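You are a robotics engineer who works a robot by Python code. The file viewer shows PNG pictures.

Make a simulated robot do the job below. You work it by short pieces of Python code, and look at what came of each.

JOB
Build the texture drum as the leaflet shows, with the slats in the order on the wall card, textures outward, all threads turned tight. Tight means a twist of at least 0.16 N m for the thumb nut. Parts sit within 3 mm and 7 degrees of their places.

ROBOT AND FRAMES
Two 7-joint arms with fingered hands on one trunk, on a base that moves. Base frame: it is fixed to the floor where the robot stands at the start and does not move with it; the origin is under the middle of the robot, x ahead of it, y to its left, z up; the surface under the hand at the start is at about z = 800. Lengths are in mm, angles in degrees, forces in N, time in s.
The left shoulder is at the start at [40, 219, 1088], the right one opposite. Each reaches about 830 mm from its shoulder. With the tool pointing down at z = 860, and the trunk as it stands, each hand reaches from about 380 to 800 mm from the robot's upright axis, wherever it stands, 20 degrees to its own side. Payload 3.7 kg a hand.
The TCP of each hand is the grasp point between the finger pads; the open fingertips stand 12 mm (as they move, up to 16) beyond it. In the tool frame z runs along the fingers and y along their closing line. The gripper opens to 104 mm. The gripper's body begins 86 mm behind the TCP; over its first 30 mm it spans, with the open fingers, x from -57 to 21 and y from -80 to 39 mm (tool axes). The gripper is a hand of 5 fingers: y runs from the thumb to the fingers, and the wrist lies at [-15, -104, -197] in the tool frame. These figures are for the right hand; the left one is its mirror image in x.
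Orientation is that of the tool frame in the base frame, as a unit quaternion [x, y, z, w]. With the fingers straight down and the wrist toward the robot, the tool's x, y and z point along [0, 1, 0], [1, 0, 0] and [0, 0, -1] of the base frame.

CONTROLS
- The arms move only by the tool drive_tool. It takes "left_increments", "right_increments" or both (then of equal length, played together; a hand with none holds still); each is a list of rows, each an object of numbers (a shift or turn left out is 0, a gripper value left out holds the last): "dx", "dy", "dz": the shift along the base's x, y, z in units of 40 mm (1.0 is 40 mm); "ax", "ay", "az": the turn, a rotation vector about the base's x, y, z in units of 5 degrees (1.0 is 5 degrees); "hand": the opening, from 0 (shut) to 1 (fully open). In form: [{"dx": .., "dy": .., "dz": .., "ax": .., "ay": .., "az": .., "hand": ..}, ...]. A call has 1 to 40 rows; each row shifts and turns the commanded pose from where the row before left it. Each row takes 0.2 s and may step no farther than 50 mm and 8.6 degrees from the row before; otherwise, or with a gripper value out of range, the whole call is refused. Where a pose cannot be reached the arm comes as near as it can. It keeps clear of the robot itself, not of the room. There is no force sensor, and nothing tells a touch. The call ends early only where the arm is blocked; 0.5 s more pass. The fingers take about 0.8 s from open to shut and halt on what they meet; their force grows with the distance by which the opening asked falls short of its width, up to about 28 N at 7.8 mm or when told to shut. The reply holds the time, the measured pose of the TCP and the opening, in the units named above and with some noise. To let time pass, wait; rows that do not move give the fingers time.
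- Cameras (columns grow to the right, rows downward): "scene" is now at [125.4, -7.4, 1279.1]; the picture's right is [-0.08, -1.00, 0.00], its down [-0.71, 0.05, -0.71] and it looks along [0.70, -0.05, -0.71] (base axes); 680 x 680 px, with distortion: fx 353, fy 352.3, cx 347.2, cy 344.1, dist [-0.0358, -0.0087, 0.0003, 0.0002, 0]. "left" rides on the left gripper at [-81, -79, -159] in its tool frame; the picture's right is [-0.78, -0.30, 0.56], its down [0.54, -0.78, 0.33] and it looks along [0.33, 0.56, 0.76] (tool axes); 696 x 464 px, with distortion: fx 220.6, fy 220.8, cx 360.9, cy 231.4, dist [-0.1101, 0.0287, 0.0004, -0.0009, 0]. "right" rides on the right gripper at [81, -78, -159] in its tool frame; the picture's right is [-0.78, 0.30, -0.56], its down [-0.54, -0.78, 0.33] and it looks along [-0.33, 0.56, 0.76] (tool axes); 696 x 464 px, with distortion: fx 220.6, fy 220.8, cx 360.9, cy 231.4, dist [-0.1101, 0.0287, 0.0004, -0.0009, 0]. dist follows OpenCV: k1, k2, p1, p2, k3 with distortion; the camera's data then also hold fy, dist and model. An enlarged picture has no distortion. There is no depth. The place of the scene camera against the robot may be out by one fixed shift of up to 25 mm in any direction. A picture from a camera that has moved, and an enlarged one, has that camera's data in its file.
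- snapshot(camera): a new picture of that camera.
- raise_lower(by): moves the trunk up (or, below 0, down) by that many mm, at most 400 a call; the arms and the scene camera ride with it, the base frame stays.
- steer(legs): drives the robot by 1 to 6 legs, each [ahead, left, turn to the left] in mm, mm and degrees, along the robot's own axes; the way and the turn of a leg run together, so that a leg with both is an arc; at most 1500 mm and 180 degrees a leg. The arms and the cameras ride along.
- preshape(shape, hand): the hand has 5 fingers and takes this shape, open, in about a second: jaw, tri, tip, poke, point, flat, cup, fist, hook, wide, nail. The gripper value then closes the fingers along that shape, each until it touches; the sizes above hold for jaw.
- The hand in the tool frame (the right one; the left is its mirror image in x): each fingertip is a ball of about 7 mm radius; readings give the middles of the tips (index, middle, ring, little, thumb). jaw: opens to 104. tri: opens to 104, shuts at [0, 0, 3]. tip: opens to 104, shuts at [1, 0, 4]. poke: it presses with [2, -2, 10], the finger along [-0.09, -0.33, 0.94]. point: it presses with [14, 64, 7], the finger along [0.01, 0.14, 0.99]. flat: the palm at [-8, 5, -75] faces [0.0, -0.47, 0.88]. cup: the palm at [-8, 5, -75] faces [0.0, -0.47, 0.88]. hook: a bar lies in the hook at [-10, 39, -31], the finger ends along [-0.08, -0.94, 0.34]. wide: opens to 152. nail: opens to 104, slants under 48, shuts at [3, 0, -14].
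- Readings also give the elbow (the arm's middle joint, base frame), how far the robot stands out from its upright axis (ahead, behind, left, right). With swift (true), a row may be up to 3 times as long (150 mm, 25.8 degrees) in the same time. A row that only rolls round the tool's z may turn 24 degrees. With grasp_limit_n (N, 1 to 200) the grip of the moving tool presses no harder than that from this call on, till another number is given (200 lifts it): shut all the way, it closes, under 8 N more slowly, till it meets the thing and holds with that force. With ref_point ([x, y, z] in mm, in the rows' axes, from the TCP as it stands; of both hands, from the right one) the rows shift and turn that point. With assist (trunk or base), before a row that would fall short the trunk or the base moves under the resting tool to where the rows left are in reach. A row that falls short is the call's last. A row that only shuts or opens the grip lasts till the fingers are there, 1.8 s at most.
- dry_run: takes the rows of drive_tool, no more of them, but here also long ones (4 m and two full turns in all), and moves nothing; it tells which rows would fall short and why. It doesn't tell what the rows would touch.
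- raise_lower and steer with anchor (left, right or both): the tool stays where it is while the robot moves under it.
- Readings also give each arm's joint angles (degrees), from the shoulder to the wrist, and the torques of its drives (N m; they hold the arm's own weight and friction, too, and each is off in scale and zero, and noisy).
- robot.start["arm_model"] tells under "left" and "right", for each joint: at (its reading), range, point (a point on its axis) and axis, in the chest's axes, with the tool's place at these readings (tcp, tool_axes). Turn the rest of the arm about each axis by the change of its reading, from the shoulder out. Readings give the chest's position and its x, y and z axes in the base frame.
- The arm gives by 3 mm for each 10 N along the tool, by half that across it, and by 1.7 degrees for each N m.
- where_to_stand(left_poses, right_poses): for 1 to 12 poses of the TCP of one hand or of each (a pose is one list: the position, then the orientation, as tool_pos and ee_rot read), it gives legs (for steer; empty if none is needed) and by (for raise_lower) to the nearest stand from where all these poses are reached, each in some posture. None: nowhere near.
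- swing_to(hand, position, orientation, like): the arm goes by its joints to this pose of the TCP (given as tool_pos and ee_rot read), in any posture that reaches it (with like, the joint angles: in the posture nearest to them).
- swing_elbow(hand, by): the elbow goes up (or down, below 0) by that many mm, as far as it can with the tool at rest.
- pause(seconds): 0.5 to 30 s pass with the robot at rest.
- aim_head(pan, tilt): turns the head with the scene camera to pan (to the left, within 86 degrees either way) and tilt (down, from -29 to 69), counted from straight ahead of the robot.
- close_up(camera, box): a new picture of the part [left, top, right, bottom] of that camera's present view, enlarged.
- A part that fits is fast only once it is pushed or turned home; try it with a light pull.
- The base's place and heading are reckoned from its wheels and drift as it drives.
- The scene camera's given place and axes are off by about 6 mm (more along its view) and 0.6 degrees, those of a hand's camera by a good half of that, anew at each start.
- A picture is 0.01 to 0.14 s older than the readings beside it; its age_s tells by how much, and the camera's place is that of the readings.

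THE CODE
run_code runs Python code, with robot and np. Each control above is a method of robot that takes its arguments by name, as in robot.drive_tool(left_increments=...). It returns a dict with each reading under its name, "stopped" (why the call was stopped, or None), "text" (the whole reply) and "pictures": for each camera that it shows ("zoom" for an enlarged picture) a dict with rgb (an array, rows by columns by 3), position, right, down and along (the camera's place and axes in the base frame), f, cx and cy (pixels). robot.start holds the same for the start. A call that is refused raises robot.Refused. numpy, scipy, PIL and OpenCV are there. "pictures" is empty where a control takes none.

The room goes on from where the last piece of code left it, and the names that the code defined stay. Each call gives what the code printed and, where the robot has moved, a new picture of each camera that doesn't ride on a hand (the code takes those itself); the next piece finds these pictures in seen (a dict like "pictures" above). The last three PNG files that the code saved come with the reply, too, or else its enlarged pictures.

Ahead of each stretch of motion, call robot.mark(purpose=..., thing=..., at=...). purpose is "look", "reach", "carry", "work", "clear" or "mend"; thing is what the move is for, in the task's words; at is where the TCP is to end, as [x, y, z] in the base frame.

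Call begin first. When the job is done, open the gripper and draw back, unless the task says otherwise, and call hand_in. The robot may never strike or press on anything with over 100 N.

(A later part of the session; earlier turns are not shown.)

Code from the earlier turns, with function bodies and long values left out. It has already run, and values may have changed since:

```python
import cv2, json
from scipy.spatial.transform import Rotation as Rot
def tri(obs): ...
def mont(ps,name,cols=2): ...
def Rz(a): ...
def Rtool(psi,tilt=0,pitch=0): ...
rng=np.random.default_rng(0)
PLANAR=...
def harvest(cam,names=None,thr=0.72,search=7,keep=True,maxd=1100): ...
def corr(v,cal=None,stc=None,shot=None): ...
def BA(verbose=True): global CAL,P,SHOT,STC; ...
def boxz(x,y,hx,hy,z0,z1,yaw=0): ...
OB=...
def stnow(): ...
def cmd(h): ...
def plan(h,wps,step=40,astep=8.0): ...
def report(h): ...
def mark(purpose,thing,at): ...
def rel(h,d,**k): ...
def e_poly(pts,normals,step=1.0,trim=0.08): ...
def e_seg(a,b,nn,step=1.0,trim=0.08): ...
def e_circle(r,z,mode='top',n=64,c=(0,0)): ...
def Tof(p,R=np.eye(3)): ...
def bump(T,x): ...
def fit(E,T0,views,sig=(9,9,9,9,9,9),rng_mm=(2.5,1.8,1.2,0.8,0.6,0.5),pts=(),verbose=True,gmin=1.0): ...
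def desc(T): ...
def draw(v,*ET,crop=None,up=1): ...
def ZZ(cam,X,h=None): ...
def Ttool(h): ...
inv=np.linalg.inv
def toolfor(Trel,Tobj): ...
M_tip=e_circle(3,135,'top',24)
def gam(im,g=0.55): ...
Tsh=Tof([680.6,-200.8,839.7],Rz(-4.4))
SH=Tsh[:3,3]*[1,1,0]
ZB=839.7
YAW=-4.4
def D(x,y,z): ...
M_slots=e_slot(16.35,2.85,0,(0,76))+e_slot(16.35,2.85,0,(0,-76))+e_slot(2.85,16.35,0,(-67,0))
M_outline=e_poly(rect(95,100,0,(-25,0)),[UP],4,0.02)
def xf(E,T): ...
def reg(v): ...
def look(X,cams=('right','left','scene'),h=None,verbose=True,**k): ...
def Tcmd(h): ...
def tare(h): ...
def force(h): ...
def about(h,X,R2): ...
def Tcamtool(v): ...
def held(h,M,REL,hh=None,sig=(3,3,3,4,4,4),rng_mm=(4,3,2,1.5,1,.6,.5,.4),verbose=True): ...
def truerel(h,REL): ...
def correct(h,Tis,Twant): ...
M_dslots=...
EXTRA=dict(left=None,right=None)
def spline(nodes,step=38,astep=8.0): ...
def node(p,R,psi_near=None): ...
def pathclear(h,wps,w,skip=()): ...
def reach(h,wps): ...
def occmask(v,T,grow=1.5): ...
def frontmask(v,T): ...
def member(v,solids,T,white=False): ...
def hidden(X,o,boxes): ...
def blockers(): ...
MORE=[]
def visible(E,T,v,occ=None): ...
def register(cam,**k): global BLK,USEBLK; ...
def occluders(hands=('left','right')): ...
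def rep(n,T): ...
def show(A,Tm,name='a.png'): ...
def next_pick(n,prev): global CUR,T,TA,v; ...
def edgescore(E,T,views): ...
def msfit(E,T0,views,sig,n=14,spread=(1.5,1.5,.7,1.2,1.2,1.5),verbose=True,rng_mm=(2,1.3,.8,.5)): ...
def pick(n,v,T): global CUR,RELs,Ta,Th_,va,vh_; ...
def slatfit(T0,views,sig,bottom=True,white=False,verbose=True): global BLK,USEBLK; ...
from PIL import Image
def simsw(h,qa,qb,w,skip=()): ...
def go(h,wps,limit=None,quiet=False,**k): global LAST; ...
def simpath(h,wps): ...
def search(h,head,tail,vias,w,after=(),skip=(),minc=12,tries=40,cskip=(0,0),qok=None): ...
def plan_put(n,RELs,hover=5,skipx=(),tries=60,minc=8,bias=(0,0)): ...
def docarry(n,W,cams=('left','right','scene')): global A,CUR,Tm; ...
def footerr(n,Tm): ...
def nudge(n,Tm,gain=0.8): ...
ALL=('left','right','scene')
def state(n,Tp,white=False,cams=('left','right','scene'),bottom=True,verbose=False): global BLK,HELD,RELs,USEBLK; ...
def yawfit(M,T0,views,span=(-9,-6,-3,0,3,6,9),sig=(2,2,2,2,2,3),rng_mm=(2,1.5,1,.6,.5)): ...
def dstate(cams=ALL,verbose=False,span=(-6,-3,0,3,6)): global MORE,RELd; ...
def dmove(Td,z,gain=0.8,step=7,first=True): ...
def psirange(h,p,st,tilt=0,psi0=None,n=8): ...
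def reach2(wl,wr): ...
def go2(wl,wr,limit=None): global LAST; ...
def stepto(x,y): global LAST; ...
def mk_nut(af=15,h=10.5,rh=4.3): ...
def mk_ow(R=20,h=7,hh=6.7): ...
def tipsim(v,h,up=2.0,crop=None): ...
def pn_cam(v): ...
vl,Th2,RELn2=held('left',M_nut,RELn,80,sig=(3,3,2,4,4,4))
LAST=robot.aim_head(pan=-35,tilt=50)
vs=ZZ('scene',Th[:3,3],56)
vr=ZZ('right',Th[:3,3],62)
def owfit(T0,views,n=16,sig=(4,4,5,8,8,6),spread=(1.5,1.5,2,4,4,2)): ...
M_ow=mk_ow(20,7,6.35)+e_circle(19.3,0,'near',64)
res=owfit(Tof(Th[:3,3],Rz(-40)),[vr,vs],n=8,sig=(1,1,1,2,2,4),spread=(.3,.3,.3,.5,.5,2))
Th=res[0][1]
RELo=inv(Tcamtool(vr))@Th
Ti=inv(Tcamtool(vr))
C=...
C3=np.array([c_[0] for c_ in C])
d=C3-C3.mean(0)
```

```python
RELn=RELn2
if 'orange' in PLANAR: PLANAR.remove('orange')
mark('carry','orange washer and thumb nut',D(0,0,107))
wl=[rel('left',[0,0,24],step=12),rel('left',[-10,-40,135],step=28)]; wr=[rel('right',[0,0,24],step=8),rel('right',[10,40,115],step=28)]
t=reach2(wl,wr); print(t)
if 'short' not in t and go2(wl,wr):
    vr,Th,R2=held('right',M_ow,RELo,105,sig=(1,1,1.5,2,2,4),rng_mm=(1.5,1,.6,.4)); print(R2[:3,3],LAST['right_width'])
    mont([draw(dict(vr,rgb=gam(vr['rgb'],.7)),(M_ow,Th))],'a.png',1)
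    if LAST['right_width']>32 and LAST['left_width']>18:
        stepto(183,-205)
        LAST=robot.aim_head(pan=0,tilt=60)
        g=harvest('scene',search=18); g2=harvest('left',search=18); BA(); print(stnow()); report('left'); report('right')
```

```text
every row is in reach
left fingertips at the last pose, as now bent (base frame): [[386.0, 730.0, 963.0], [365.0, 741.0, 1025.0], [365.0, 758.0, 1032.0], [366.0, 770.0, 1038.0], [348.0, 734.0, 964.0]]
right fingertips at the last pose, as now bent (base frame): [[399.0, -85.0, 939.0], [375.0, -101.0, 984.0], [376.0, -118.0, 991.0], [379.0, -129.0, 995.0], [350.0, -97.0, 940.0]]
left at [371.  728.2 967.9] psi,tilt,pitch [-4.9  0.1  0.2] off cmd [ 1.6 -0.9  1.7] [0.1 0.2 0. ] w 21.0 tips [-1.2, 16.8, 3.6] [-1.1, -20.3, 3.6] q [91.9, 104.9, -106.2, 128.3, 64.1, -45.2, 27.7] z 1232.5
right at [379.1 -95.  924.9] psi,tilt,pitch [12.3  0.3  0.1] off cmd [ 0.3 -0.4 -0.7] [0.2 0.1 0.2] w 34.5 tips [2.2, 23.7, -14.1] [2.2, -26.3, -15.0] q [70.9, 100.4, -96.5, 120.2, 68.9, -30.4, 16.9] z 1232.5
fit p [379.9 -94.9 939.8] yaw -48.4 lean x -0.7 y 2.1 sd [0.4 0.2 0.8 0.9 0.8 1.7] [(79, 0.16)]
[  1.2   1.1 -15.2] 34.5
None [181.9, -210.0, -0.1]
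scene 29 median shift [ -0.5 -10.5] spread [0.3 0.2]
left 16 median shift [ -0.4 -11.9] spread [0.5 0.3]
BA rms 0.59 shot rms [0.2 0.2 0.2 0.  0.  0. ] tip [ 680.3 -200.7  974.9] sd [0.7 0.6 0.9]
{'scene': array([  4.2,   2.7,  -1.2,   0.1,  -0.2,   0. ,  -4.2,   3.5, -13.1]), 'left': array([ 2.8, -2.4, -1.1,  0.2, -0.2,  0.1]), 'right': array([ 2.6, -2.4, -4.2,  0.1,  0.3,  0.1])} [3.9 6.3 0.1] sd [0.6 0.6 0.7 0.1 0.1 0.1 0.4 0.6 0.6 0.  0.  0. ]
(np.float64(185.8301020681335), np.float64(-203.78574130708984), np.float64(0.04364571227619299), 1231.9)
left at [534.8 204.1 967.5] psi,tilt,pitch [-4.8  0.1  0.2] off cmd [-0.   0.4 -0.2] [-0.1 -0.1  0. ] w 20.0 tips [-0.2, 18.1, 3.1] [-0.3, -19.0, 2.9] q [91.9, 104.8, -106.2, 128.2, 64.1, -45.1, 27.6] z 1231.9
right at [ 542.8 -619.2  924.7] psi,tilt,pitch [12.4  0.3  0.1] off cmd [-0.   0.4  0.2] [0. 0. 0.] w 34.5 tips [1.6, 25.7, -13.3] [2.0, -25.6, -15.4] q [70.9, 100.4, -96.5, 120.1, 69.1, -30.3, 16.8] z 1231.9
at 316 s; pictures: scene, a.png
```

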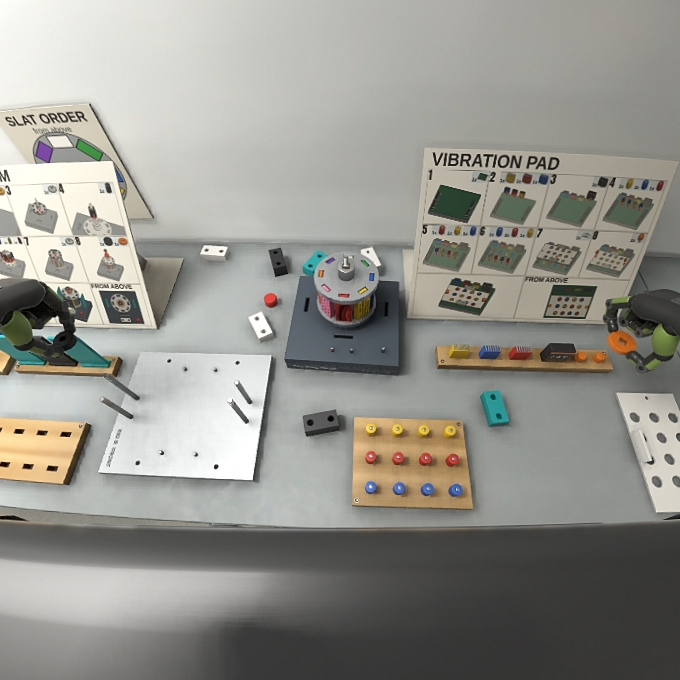

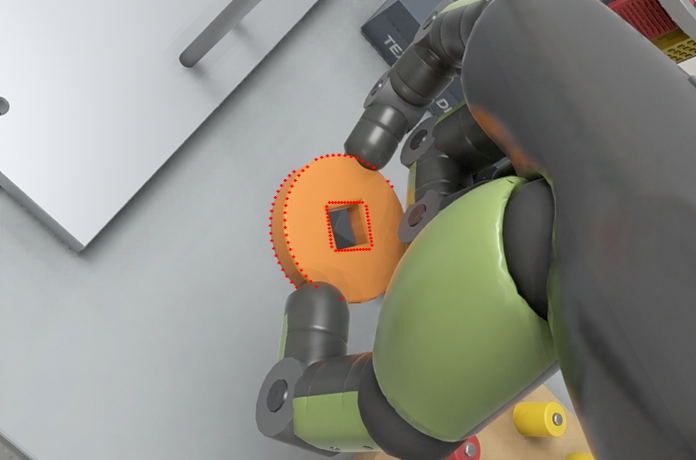

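```python
def sqhole(hh,z0,z1,step=0.8):
    E=[]
    for k in range(4):
        R_=Rz(90*k); n_=R_@[-1,0,0]
        E+=e_seg(R_@[hh,-hh*.55,z1],R_@[hh,hh*.55,z1],[n_],step,0.0)+e_seg(R_@[hh,-hh*.55,z0],R_@[hh,hh*.55,z0],[-n_],step,0.0)
    return E
M_ow=mk_ow(20,7,6.35)+e_circle(19.3,0,'near',64)+sqhole(5.35,-1,-6)
Tp=Tcmd('right')@truerel('right',RELo)
vr=ZZ('right',Tp[:3,3],62); vs=ZZ('scene',Tp[:3,3],56)
res=owfit(Tcamtool(vr)@RELo,[vr,vs],n=10,sig=(2,2,2,3,3,5),spread=(.5,.5,.5,1,1,3))
for r in res[:4]: print(round(r[0]),desc(r[1]),(inv(Tcamtool(vr))@r[1])[:3,3])
Th=res[0][1]
mont([draw(dict(vs,occ=None),(M_ow,Th),crop=(Th[:3,3],230),up=2.6),draw(dict(vr,occ=None),(M_ow,Th),crop=(Th[:3,3],230),up=1.6)],'a.png',2)
```

```text
208 p [ 543.6 -617.5  940.6] yaw -39.2 lean x 1.7 y -1.6 [  2.1   0.9 -16.2]
208 p [ 543.6 -617.5  940.6] yaw -39.2 lean x 1.8 y -1.6 [  2.2   0.9 -16.2]
208 p [ 543.7 -617.6  940.4] yaw -40.0 lean x 1.8 y -1.3 [  2.   1. -16.]
206 p [ 543.7 -617.7  940.3] yaw -39.7 lean x 1.7 y -1.4 [  2.   1. -16.]
at 316 s; pictures: a.png
```

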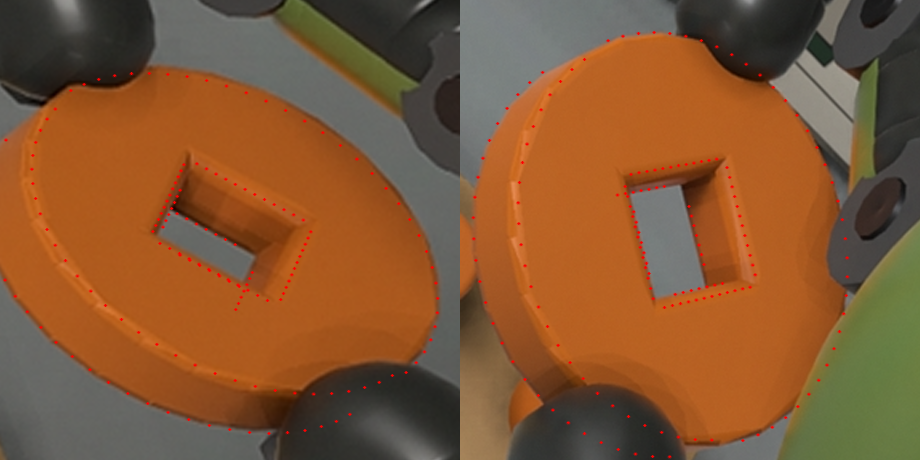

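```python
RELo=inv(Tcamtool(vr))@Th; RTo=truerel('right',RELo)
Tw=Tof([SH[0],SH[1],ZB+135+5+7],Rz(YAW)); pB,RB=toolfor(RTo,Tw); m0=node(*cmd('right'),12); mB=node(pB,RB,47); print(m0,mB)
wr=spline([m0,np.r_[590,-420,990,32,0,0],mB+[-10,-50,25,0,0,0],mB+[0,0,14,0,0,0],mB],step=32)
n0=node(*cmd('left'),0); wl=spline([n0,np.r_[615,-50,975,-35,0,0]],step=20)
EXTRA['right']=np.array([[1.5+14*np.cos(a),1+14*np.sin(a),-13,6] for a in np.radians(np.arange(0,360,45))])
print(len(wr),pathclear('right',wr,36),pathclear('left',wl,28),simpath('right',wr),simpath('left',wl)); EXTRA['right']=None
t=reach2(wl,wr); print(t)
def ostate(verbose=False,cams=('right','left','scene')):
    global RELo,MORE
    Tp=Tcmd('right')@truerel('right',RELo); out=[]
    for c in cams:
        register(c,verbose=verbose); out.append(reg(ZZ(c,Tp[:3,3],62 if c=='right' else None)))
    T0=Tcamtool(out[0])@RELo
    res=owfit(T0,out,n=8,sig=(2,2,2,3,3,5),spread=(.5,.5,.5,1,1,3)); T=res[0][1]
    for nm,T_ in (('own',T0),('all',T)):
        e=inv(Tsh)@T_; print(nm,e[:3,3],Rot.from_matrix(e[:3,:3]).as_rotvec(degrees=True))
    RELo=inv(Tcamtool(out[0]))@T
    mont([draw(dict(v,occ=None,rgb=gam(v['rgb'],.8)),(M_ow,T),(M_tip,Tsh),crop=(T[:3,3]-[0,0,8],220),up=1.15 if v['cam']=='right' else 2) for v in out],'a.png',3)
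    return out,T
FIXED=list(M_slots+M_outline+M_tip)+list(xf(M_dslots+e_circle(54.2,-0.6,'far',128),inv(Tsh)@Tof([SH[0],SH[1],ZB+90.6],Rz(-5.2))))
MORE=[boxz(*SH[:2],52.5,14,ZB+81,ZB+90,YAW+a) for a in range(0,180,30)]+[boxz(*SH[:2],13.8,5.8,ZB+90,ZB+112.5,YAW+a) for a in (0,45,90,135)]; MORE0=list(MORE)
if 'short' not in t and go2(wl,wr): Ao,To=ostate(True)
```

```text
[ 542.8 -619.6  924.5   12.4    0.3    0.1] [ 684.4 -202.   969.9   47.2   -1.8   -1.3]
15 (4.3, 'thread', 57, 14) (51.1, 'postsL', 1, 1) (array([ 79.7,  29.5, -89.5, 101.1,  60. , -53.9,  31.2]), np.float64(0.010232893486582104)) (array([  92. ,   58.5, -105.4,  124.9,   58. ,  -48.5,   43.7]), np.float64(0.003851125581327357))
every row is in reach
left fingertips at the last pose, as now bent (base frame): [[625.0, -67.0, 970.0], [613.0, -48.0, 1032.0], [622.0, -34.0, 1040.0], [628.0, -23.0, 1045.0], [595.0, -46.0, 971.0]]
right fingertips at the last pose, as now bent (base frame): [[696.0, -190.0, 984.0], [683.0, -217.0, 1029.0], [694.0, -230.0, 1037.0], [702.0, -238.0, 1041.0], [662.0, -227.0, 984.0]]
left at [614.8 -46.7 971.8] psi,tilt,pitch [-34.9  -0.3  -0.3] off cmd [-0.2  3.3 -3.2] [-0.4 -0.1  0.1] w 21.2 tips [-0.2, 18.1, 3.1] [-0.3, -19.0, 2.9] q [91.3, 59.4, -104.2, 125.4, 58.0, -48.7, 43.2] z 1229.0
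right at [ 686.  -201.4  967.4] psi,tilt,pitch [47.5 -1.9 -1.4] off cmd [ 1.7  0.6 -2.5] [-0.  -0.1  0.2] w 34.5 tips [1.6, 25.7, -13.3] [2.0, -25.6, -15.4] q [80.1, 29.7, -89.5, 101.7, 59.8, -53.9, 31.3] z 1229.0
reg right 6 shift at target [ 0.6 -1.1 -1.2] rot [-0.1 -0.  -0.1]
reg left 5 shift at target [-0.3 -0.1 -0.5] rot [-0.1  0.1 -0.1]
reg scene 5 shift at target [-0.2 -0.6 -0.5] rot [-0.1  0.3 -0.1]
own [  3.8   0.7 144.3] [-0.1 -0.2  0.2]
all [  4.9   0.7 142.9] [ 0.5 -1.1  0.6]
at 320 s; pictures: scene, a.png
```

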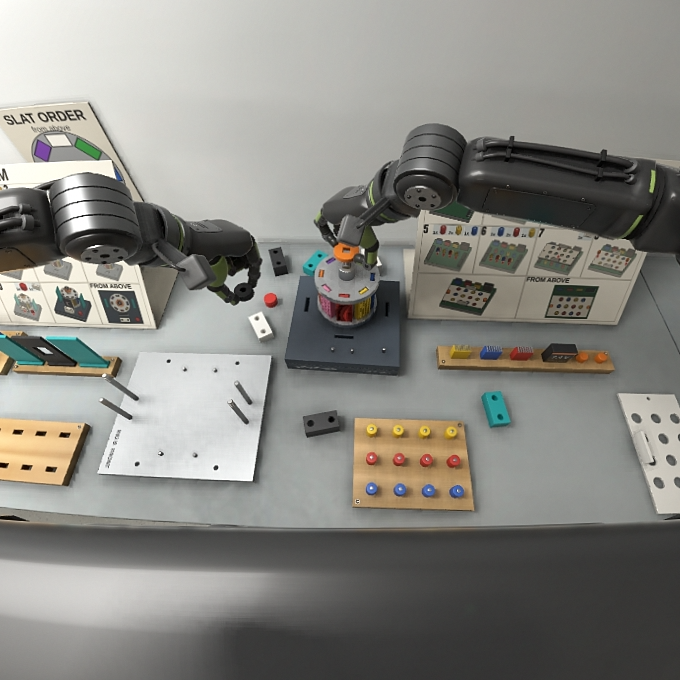

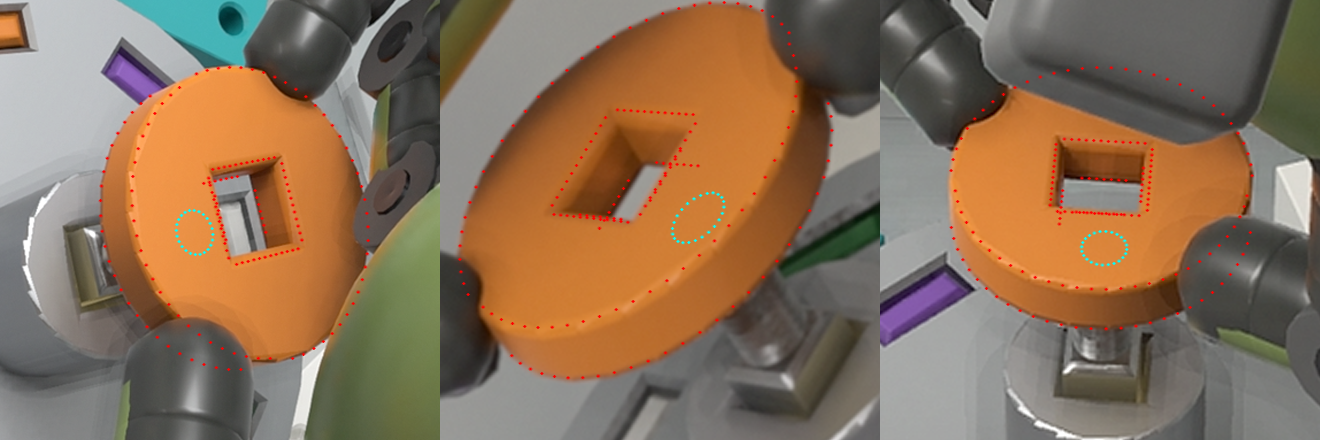

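```python
def omove(To,z,gain=0.8,step=5,first=True):
    Tw=Tof([SH[0],SH[1],To[2,3]],Rz(YAW)); p,R=correct('right',To,Tw)
    sh=(Tw[:3,3]-To[:3,3]); p=p-(1-gain)*np.r_[sh[:2],0]
    dz=z-(To[2,3]-ZB); tare('right')
    go('right',([dict(p=p+[0,0,max(dz,0)],R=R,n=2)] if first else [])+([dict(p=p+[0,0,dz],R=R,step=step)] if dz<0 else [])); print('F',force('right'))
mark('work','orange washer',D(0,0,104))
omove(To,144,0.85); Ao,To=ostate()
```

```text
right at [ 682.  -203.5  970.5] psi,tilt,pitch [46.7 -1.4 -0.2] off cmd [ 2.2 -1.2 -0.6] [-0.1 -0.1  0.1] w 34.4 tips [2.4, 24.1, -14.0] [2.0, -25.6, -15.4] q [80.7, 29.4, -89.3, 102.0, 61.1, -55.7, 32.1] z 1229.0
F [ 0.3  0.6 -0.4]
own [  0.5  -0.1 145.9] [-0.2  0.1 -0.1]
all [  0.8  -0.3 145.6] [-0.3 -0.8  0.6]
at 321 s; pictures: scene, a.png
```

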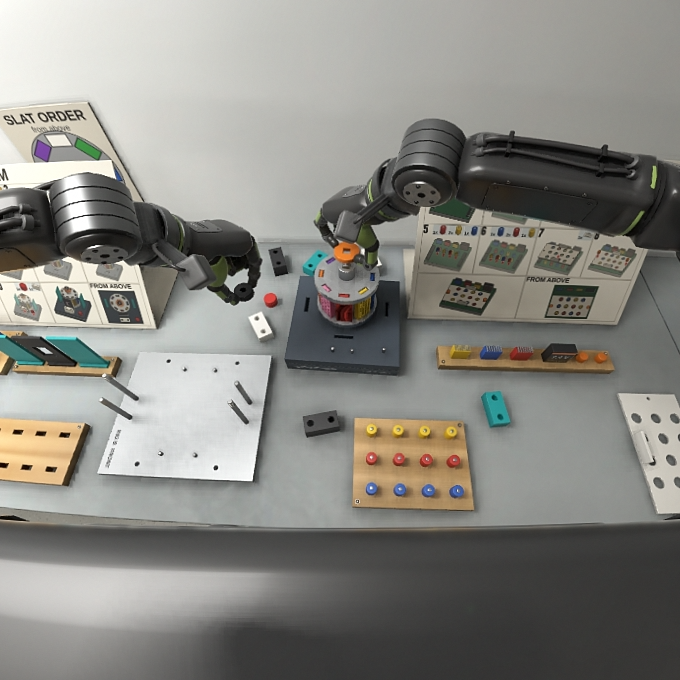

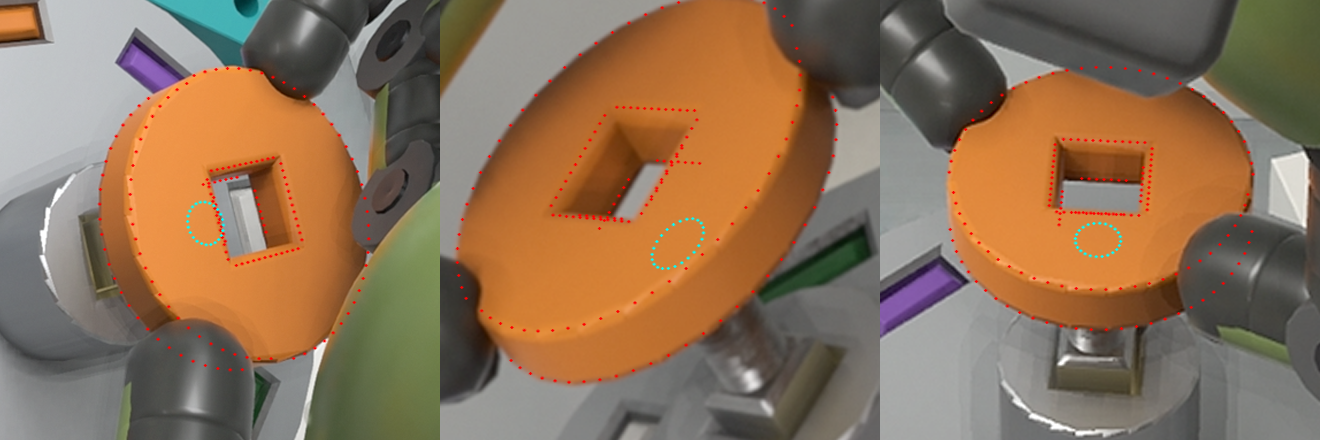

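```python
omove(To,126.5,0.7,step=4,first=False); Ao,To=ostate()
```

```text
right at [ 680.3 -201.3  953. ] psi,tilt,pitch [46.2 -0.8  0.1] off cmd [1.2 0.6 1. ] [-0.3 -0.3  0.2] w 34.2 tips [2.4, 24.1, -14.0] [1.0, -26.4, -15.2] q [78.4, 29.0, -89.9, 100.8, 59.3, -54.3, 32.6] z 1229.0
F [-1.  -1.1  1. ]
own [  0.5   0.7 126.1] [-0.1 -0.1  0.1]
all [  0.4   0.7 126.3] [ 0.1 -0.1 -0.3]
at 322 s; pictures: scene, a.png
```

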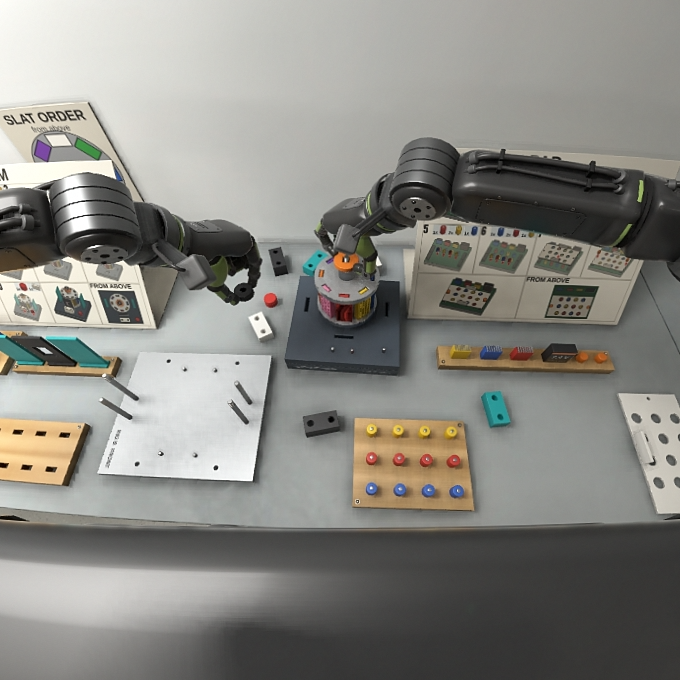

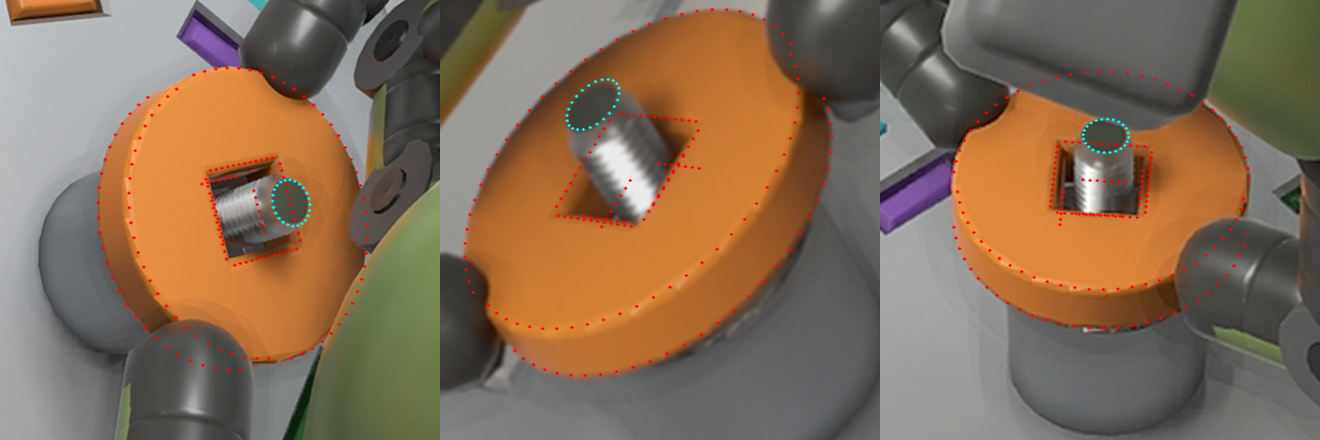

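```python
omove(To,118.0,0.7,step=2.5,first=False); Ao,To=ostate()
```

```text
right at [ 680.  -201.3  944.7] psi,tilt,pitch [46.3 -0.3  0.2] off cmd [1.3 1.1 1. ] [-0.  0.  0.] w 34.8 tips [2.4, 24.1, -14.0] [1.0, -26.4, -15.2] q [77.6, 29.1, -90.1, 100.4, 59.0, -53.6, 32.3] z 1230.1
F [1.1 0.9 2.1]
own [ -0.5  -0.2 119.3] [ 0.3  0.1 -0.2]
all [ -0.3  -0.2 120. ] [-0.1 -1.1  0.2]
at 324 s; pictures: scene, a.png
```

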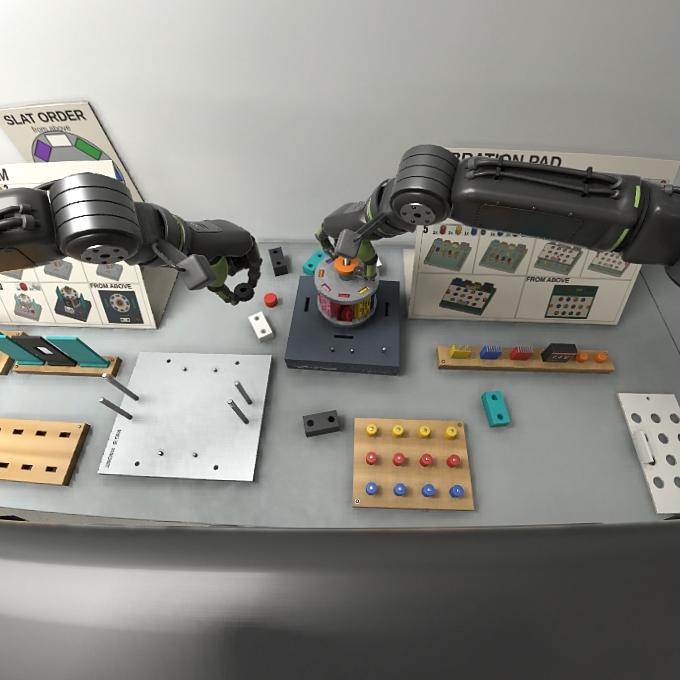

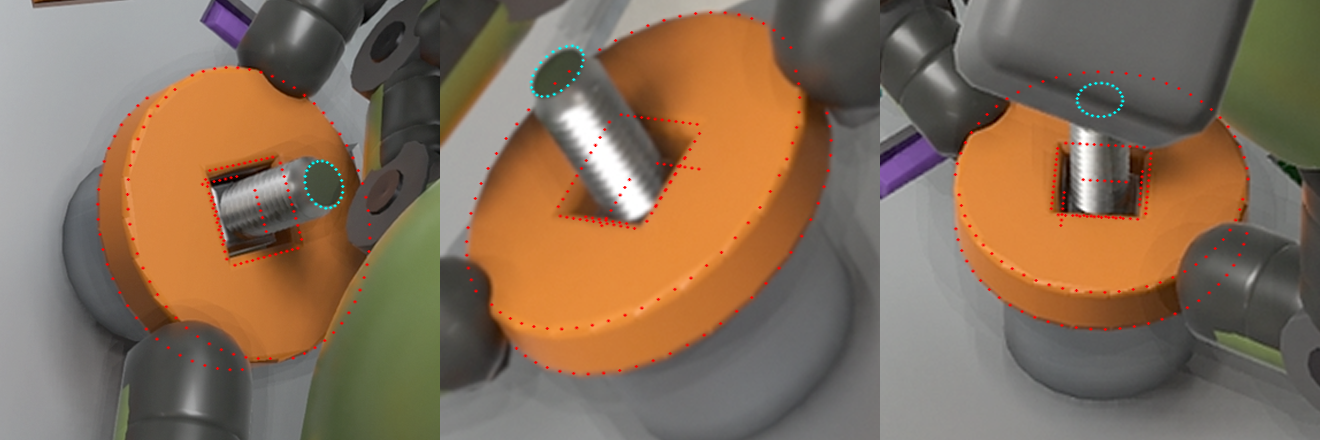

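```python
Tow_final=To.copy()
m0=node(*cmd('right'),47); mE=np.array([545,-371,920,48,25,0.])
wr=spline([m0,m0+[1,-1,32,0,0,0],m0+[-8,-12,62,0,0,0],np.r_[580,-320,1000,48,15,0],mE],step=34)
OB['ow']=boxz(*SH[:2],18,18,ZB+112,ZB+120,YAW)
print(len(wr),pathclear('right',wr[2:],48),reach('right',wr))
mark('clear','orange washer',mE[:3]); go('right',[dict(w=47,n=3)],limit=200,quiet=True); go('right',wr)
Ao=look(D(0,0,118),ALL); res=owfit(Tow_final,Ao,n=4,sig=(1,1,2,2,2,4),spread=(.5,.5,.5,1,1,2)); e=inv(Tsh)@res[0][1]; print(e[:3,3],Rot.from_matrix(e[:3,:3]).as_rotvec(degrees=True))
mont([draw(dict(v,occ=None,rgb=gam(v['rgb'],.8)),crop=(D(0,0,115),220),up=1.7) for v in Ao],'a.png',3)
# turning range
pN=D(0,0,150)
for top in (120,100,80):
    n0=node(*cmd('left'),-35); W=spline([n0,np.r_[660,-140,1015,(top-35)/2,0,0],np.r_[pN+[0,0,15],top,0,0],np.r_[pN,top,0,0]])
    ww=W+[dict(p=pN-[0,0,12],R=Rtool(a)) for a in np.arange(top-20,-221,-20)]
    rows,_=plan('left',[dict(p=w['p'],R=w['R']) for w in ww],step=400,astep=80); print(top,len(W),len(rows),robot.dry_run(left_increments=rows[:40])['text'].split('\n')[0])
```

```text
9 (37.7, 'thread', 0, 0) (True, 'every row is in reach')
right at [ 545.6 -372.   920.4] psi,tilt,pitch [48.  25.1  0. ] off cmd [ 0.6 -1.   0.4] [0.1 0.1 0. ] w 47.7 tips [1.8, 31.3, -14.5] [1.7, -31.1, -13.6] q [64.3, 69.3, -87.1, 115.3, 104.1, -39.6, -9.7] z 1230.2
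reg left 5 shift at target [-1.  -0.6 -1.3] rot [-0.1  0.2 -0.1]
reg right 6 shift at target [-0.2 -0.7 -0.9] rot [-0.1  0.1  0.3]
reg scene 5 shift at target [-0.2 -0.7 -0.6] rot [-0.1  0.2 -0. ]
[ -0.7  -0.2 120.5] [ 0.5 -0.6  0.2]
120 20 37 left hand would fall short: row 36, 37 (row 36: joint 2, 3, 6 at its end (1 is at the shoulder); short by 1.0 mm and 3.0 degrees; another posture of the arm reaches the last pose; with assist the robot looks for a place from which the rows are in reach)
100 18 34 left hand would fall short: row 34 (row 34: joint 2, 3, 6 at its end (1 is at the shoulder); short by 1.0 mm and 19.0 degrees; another posture of the arm reaches the last pose; with assist the robot looks for a place from which the rows are in reach)
80 15 30 left hand would fall short: row 30 (row 30: joint 6, 7 at its end (1 is at the shoulder); short by 2.0 mm and 10.0 degrees; another posture of the arm reaches the last pose; with assist the robot looks for a place from which the rows are in reach)
at 329 s; pictures: scene, a.png
```

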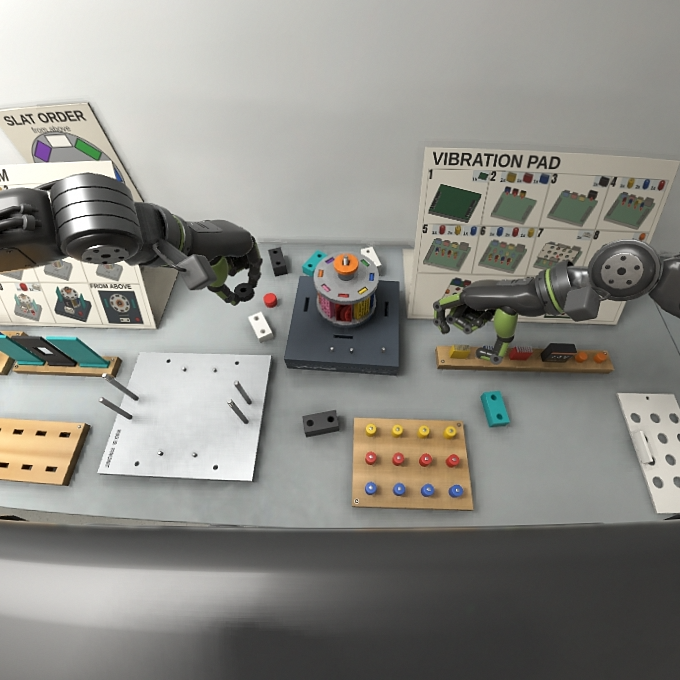

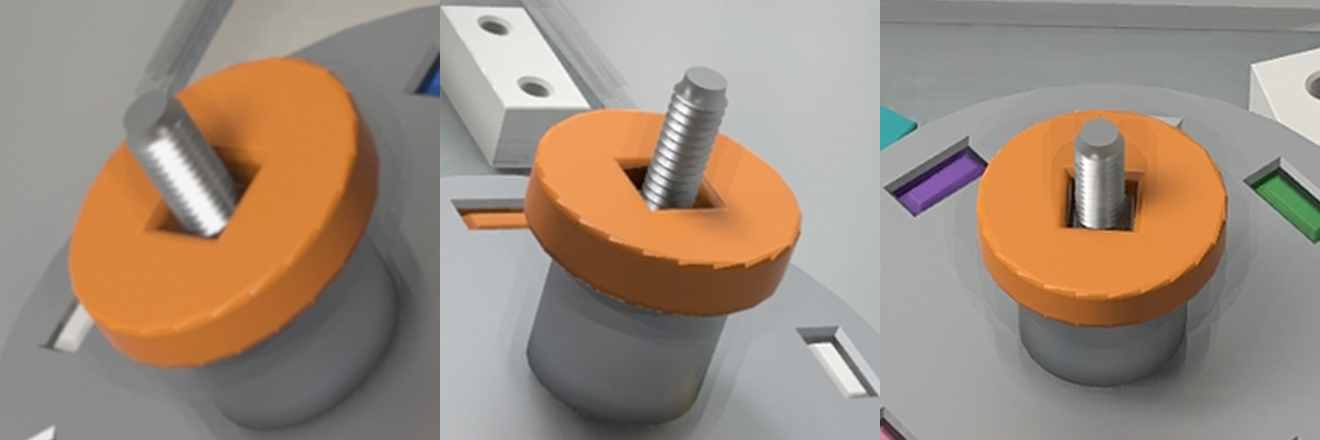

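```python
M_nut=mk_nut(14.0,9,4.6)
def nutfit(T0,views,sig=(2,2,2,3,3,6),span=(-10,-5,0,5,10,15)):
    return yawfit(M_nut,T0,views,span=span,sig=sig,rng_mm=(2,1.5,1,.6,.4))
Tp=Tcmd('left')@truerel('left',RELn); register('left',verbose=False); register('scene',verbose=False)
vl=reg(ZZ('left',Tp[:3,3],62)); vs=reg(ZZ('scene',Tp[:3,3],56)); T=nutfit(Tcamtool(vl)@RELn,[vl,vs]); print(desc(T)); RELn=inv(Tcamtool(vl))@T; print(RELn[:3,3])
yn=np.degrees(np.arctan2(T[1,0],T[0,0])); RTn=truerel('left',RELn)
pB,RB=toolfor(RTn,Tof([SH[0],SH[1],ZB+135+7+14],Rz(yn))); n0=node(*cmd('left'),-35); nB=node(pB,RB,-35); print(nB)
W=spline([n0,nB+[-20,50,22,0,0,0],nB+[0,0,14,0,0,0],nB],step=26)
def nstate(verbose=False,cams=('left','right','scene'),Tp=None,pic=True):
    global RELn
    own=Tp is None
    Tp=Tcmd('left')@truerel('left',RELn) if own else Tp; out=[]
    for c in cams:
        register(c,verbose=verbose); out.append(reg(ZZ(c,Tp[:3,3]-[0,0,5],62 if c=='left' else None)))
    T0=Tcamtool(out[0])@RELn if own else Tp
    T=nutfit(T0,out)
    for nm,T_ in (('own',T0),('all',T)):
        e=inv(Tsh)@T_; print(nm,e[:3,3],'lean',np.degrees(e[:2,2]),'yaw',round(np.degrees(np.arctan2(T_[1,0],T_[0,0])),1))
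    if own: RELn=inv(Tcamtool(out[0]))@T
    if pic: mont([draw(dict(v,rgb=gam(v['rgb'],.6)),(M_nut,T),(M_tip,Tsh),crop=(T[:3,3]-[0,0,10],220),up=1.3 if v['cam']=='left' else 2.2) for v in out],'a.png',3)
    return out,T
mark('carry','thumb nut',pB)
if reach('left',W)[0] and go('left',W): An,Tn=nstate(True)
```

```text
p [614.7 -48.6 972.5] yaw -20.9 lean x -1.7 y -1.7
[ 0.4 -0.  -0.7]
[ 681.2 -201.7  994.7  -34.9   -2.6    0.3]
left at [ 680.7 -201.8  993.4] psi,tilt,pitch [-34.8  -2.9   0.1] off cmd [-0.4 -0.1 -1.3] [-0.4 -0.   0.1] w 21.2 tips [-0.2, 18.1, 3.1] [-0.3, -19.0, 2.9] q [91.4, 29.1, -99.6, 103.9, 62.4, -52.6, 51.7] z 1233.9
reg left 5 shift at target [ 0.6  1.2 -1.3] rot [-0.  -0.1 -0. ]
reg right 6 shift at target [-0.2 -0.7 -1. ] rot [-0.1  0.   0.3]
reg scene 5 shift at target [-0.2 -0.7 -0.6] rot [-0.1  0.2 -0.1]
own [  0.2  -0.  153.2] lean [-0.2  0.4] yaw -20.8
all [  0.5  -0.2 153.1] lean [-0.4 -1.7] yaw -9.5
at 331 s; pictures: scene, a.png
```

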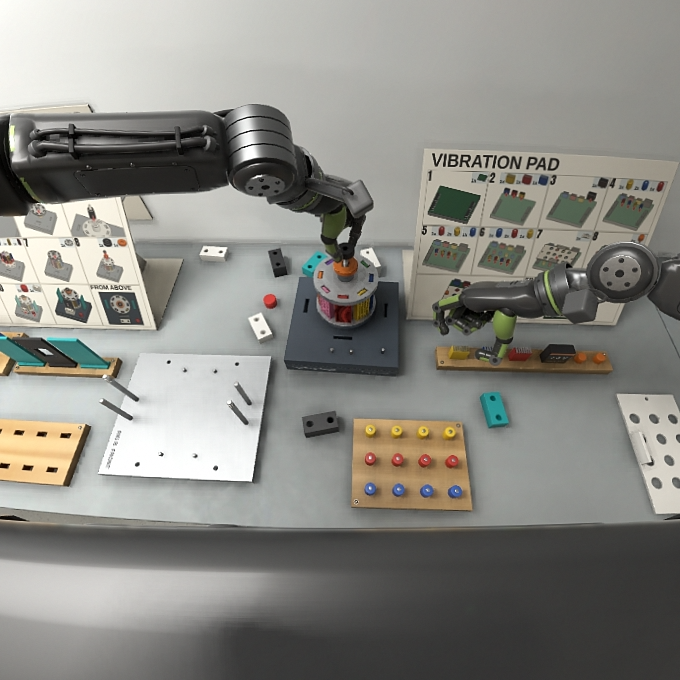

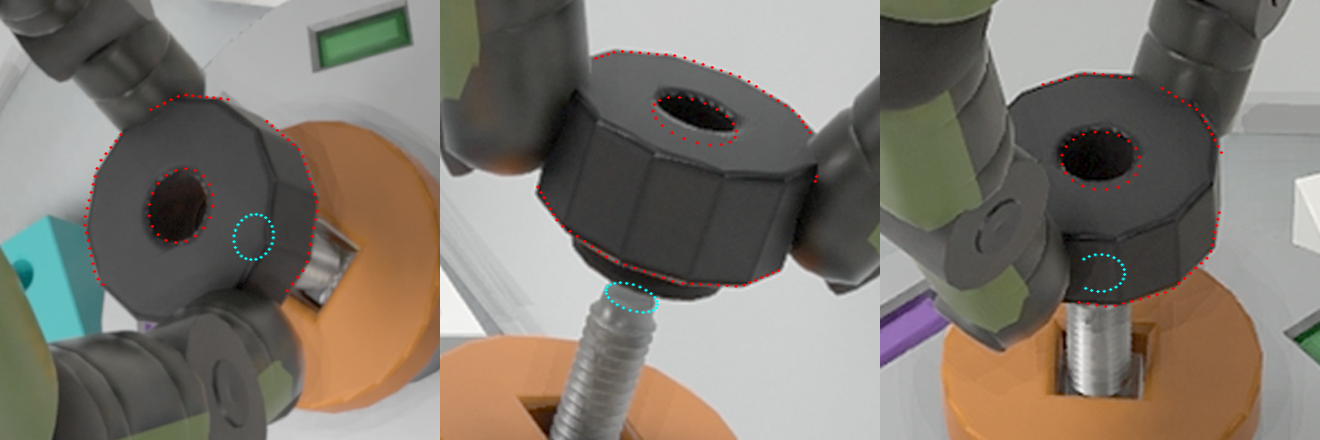

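```python
def mk_nut2(af=14,h=10,rh=4.4,rc=8,H=14):
    R_=af/np.cos(np.radians(15)); A_=np.radians(15+30*np.arange(12)); pts=lambda z,r=R_:[np.array([r*np.cos(a),r*np.sin(a),z]) for a in A_]
    nr=[np.array([np.cos(a+np.radians(15)),np.sin(a+np.radians(15)),0]) for a in A_]
    E=e_poly(pts(-.2,R_-.2),[[-x] for x in nr],1.0)+e_poly(pts(-h+.2),[[x] for x in nr],1.0)+e_circle(rh,-.3,'top',24)+e_poly(pts(-.4),[[x] for x in nr],2.0)
    for i in range(12): E+=e_seg(pts(-.8)[i],pts(-h+.8)[i],[nr[i],nr[i-1]],1.0)
    return E
res=[]
for h in (9,10,11,12):
    M=mk_nut2(14,h); T=yawfit(M,Tn,An,span=(-10,-5,0,5,10,15),sig=(2,2,2,3,3,6),rng_mm=(1.5,1,.6,.4)); s=edgescore(np.array(M),T,[corr(v) for v in An]); res.append((s,h,T)); print(h,round(s),desc(T),(inv(Tsh)@T)[:3,3])
_,h_,Tn=max(res,key=lambda r:r[0]); M_nut=mk_nut2(14,h_); RELn=inv(Tcamtool(An[0]))@Tn
mont([draw(dict(v,rgb=gam(v['rgb'],.6)),(M_nut,Tn),(e_circle(8,-14,'near',40),Tn),crop=(Tn[:3,3]-[0,0,10],220),up=1.3 if v['cam']=='left' else 2.2) for v in An],'a.png',3)
```

```text
9 237 p [ 681.1 -201.1  992.8] yaw -7.9 lean x -0.6 y -1.5 [  0.5  -0.3 153.1]
10 275 p [ 681.2 -200.7  993.2] yaw -4.2 lean x 1.3 y 0.8 [  0.6   0.1 153.5]
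11 283 p [ 681.4 -200.6  993.5] yaw -4.2 lean x 2.4 y 1.6 [  0.8   0.3 153.8]
12 278 p [ 681.3 -200.6  993.4] yaw -4.1 lean x 2.0 y 1.3 [  0.7   0.2 153.7]
at 331 s; pictures: a.png
```

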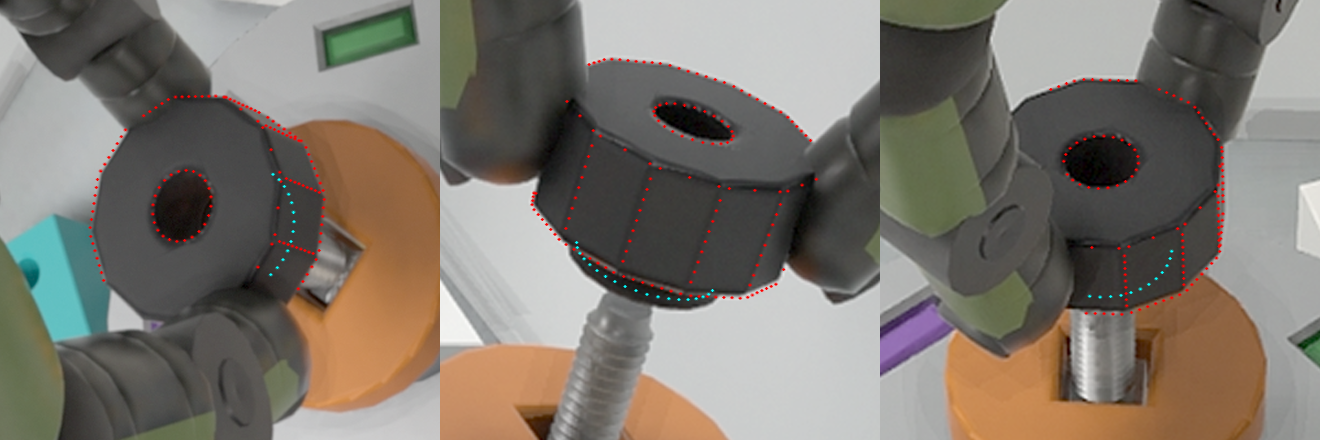

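```python
c,Rc=cmd('left'); Xb=(Tcmd('left')@truerel('left',RELn)@[0,0,-15,1])[:3]; R2=Rtool(-35)
eb=(Tn@[0,0,-15,1])[:3]-SH; print(eb)
p=about('left',Xb,R2)-np.r_[eb[:2]*0.7,0]
mark('work','thumb nut',p-[0,0,18])
tare('left'); go('left',[dict(p=p,R=R2,n=2),dict(p=p-[0,0,8],step=2)]); print(force('left'))
An,Tn=nstate()
```

```text
[  0.2  -0.2 978.5]
left at [ 681.  -203.1  984.9] psi,tilt,pitch [-35.   -0.3   0. ] off cmd [ 0.4 -1.1 -1.8] [-0.2  0.2  0. ] w 21.2 tips [-0.2, 18.1, 3.1] [-0.3, -19.0, 2.9] q [91.0, 28.0, -100.5, 104.5, 59.0, -54.3, 53.6] z 1233.8
[-1.5  0.6  1.6]
own [ -0.    0.2 146.2] lean [ 0.9 -0.5] yaw -4.1
all [ -0.2   0.3 146.4] lean [ 1.3 -0.1] yaw -3.8
at 333 s; pictures: scene, a.png
```

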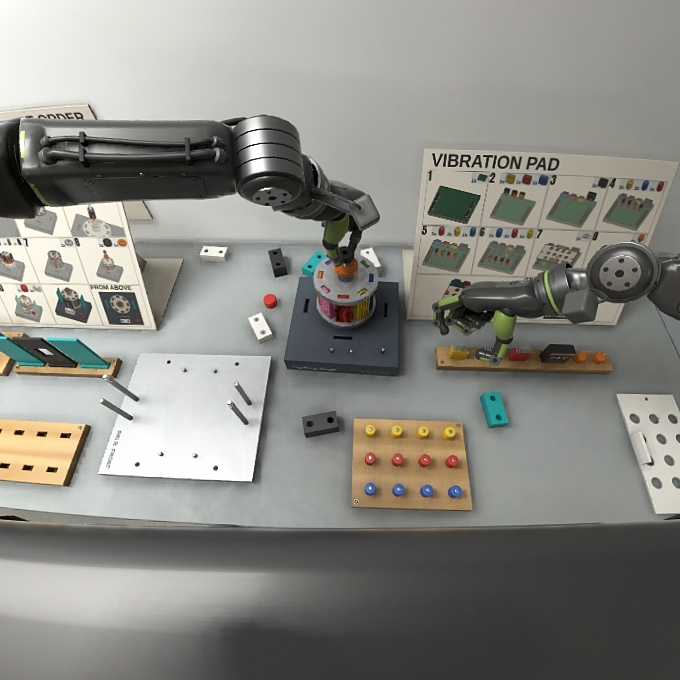

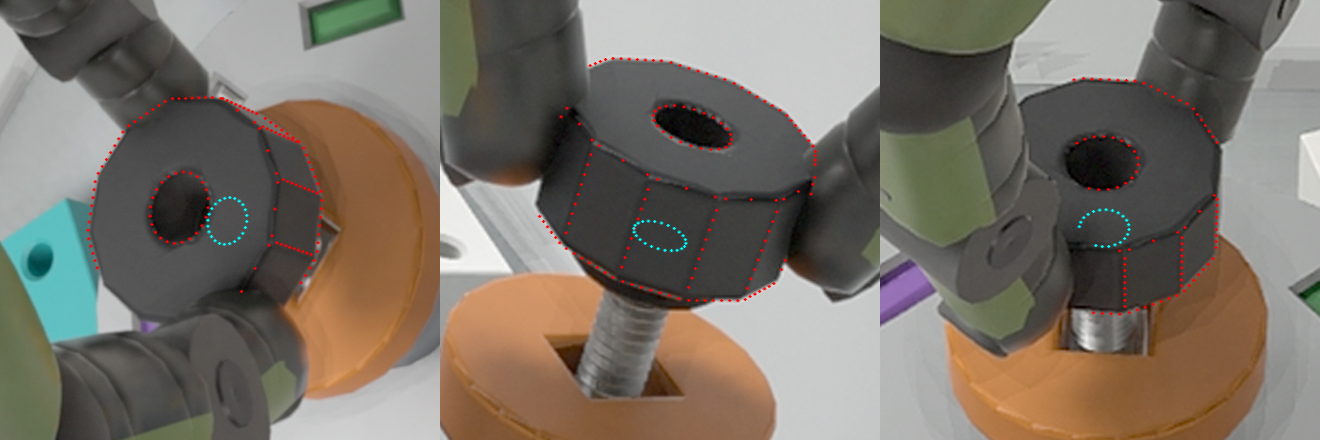

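```python
go('left',[rel('left',[0,0,-3],n=2)]); print(force('left'))
An,Tn=nstate()
```

```text
left at [ 678.1 -202.3  983. ] psi,tilt,pitch [-35.   -0.3   0. ] off cmd [-2.5 -0.2 -0.7] [-0.2  0.2  0. ] w 21.2 tips [-0.2, 18.1, 3.1] [-0.3, -19.0, 2.9] q [90.7, 28.0, -100.6, 104.4, 58.6, -54.1, 53.6] z 1233.9
[-1.4  0.4  1.4]
own [  0.1   0.7 143.7] lean [ 1.3 -0. ] yaw -3.9
all [  0.1   0.7 143.8] lean [1.7 0.2] yaw -3.8
at 334 s; pictures: scene, a.png
```

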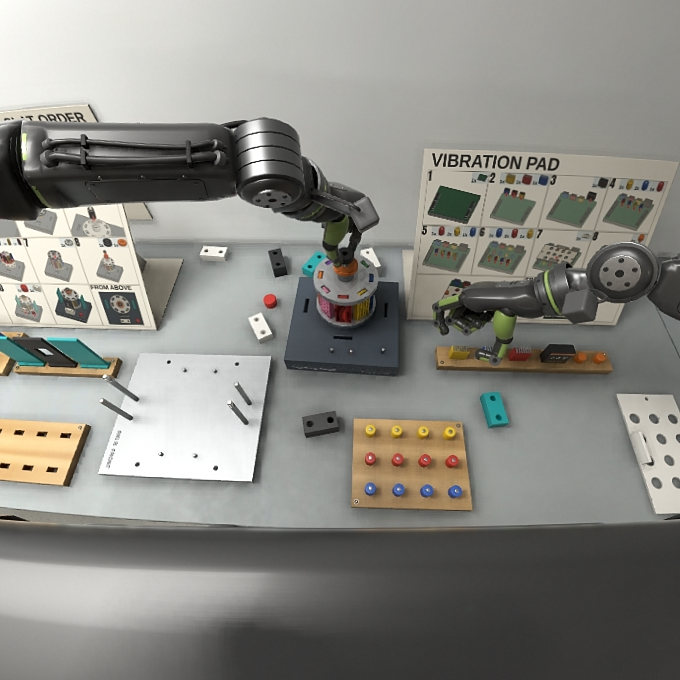

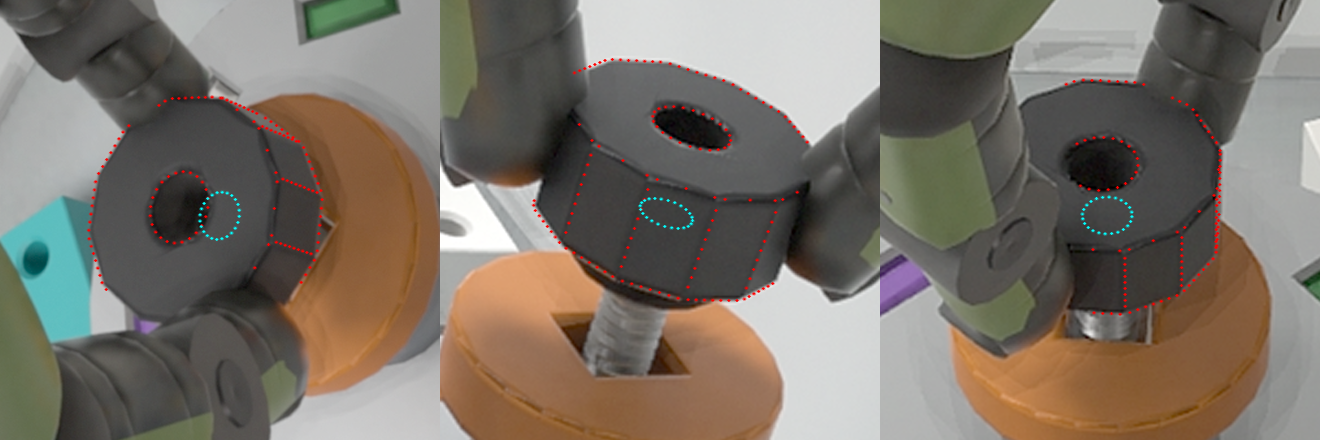

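```python
go('left',[rel('left',[0,-0.3,-5],n=3)]); print(force('left'))
An,Tn=nstate()
```

```text
left at [ 679.4 -201.1  981. ] psi,tilt,pitch [-34.9  -0.1  -0.1] off cmd [-1.2  1.2  2.3] [-0.1 -0.1  0.1] w 21.8 tips [-0.2, 16.9, 3.8] [-0.4, -20.0, 3.2] q [90.2, 27.9, -100.6, 104.2, 58.0, -53.9, 53.8] z 1234.3
[-1.8  0.8  5. ]
own [  0.3   0.2 140.8] lean [1.6 0.3] yaw -3.8
all [ -0.1   0.3 141.2] lean [0.8 0.5] yaw -3.9
at 334 s; pictures: scene, a.png
```

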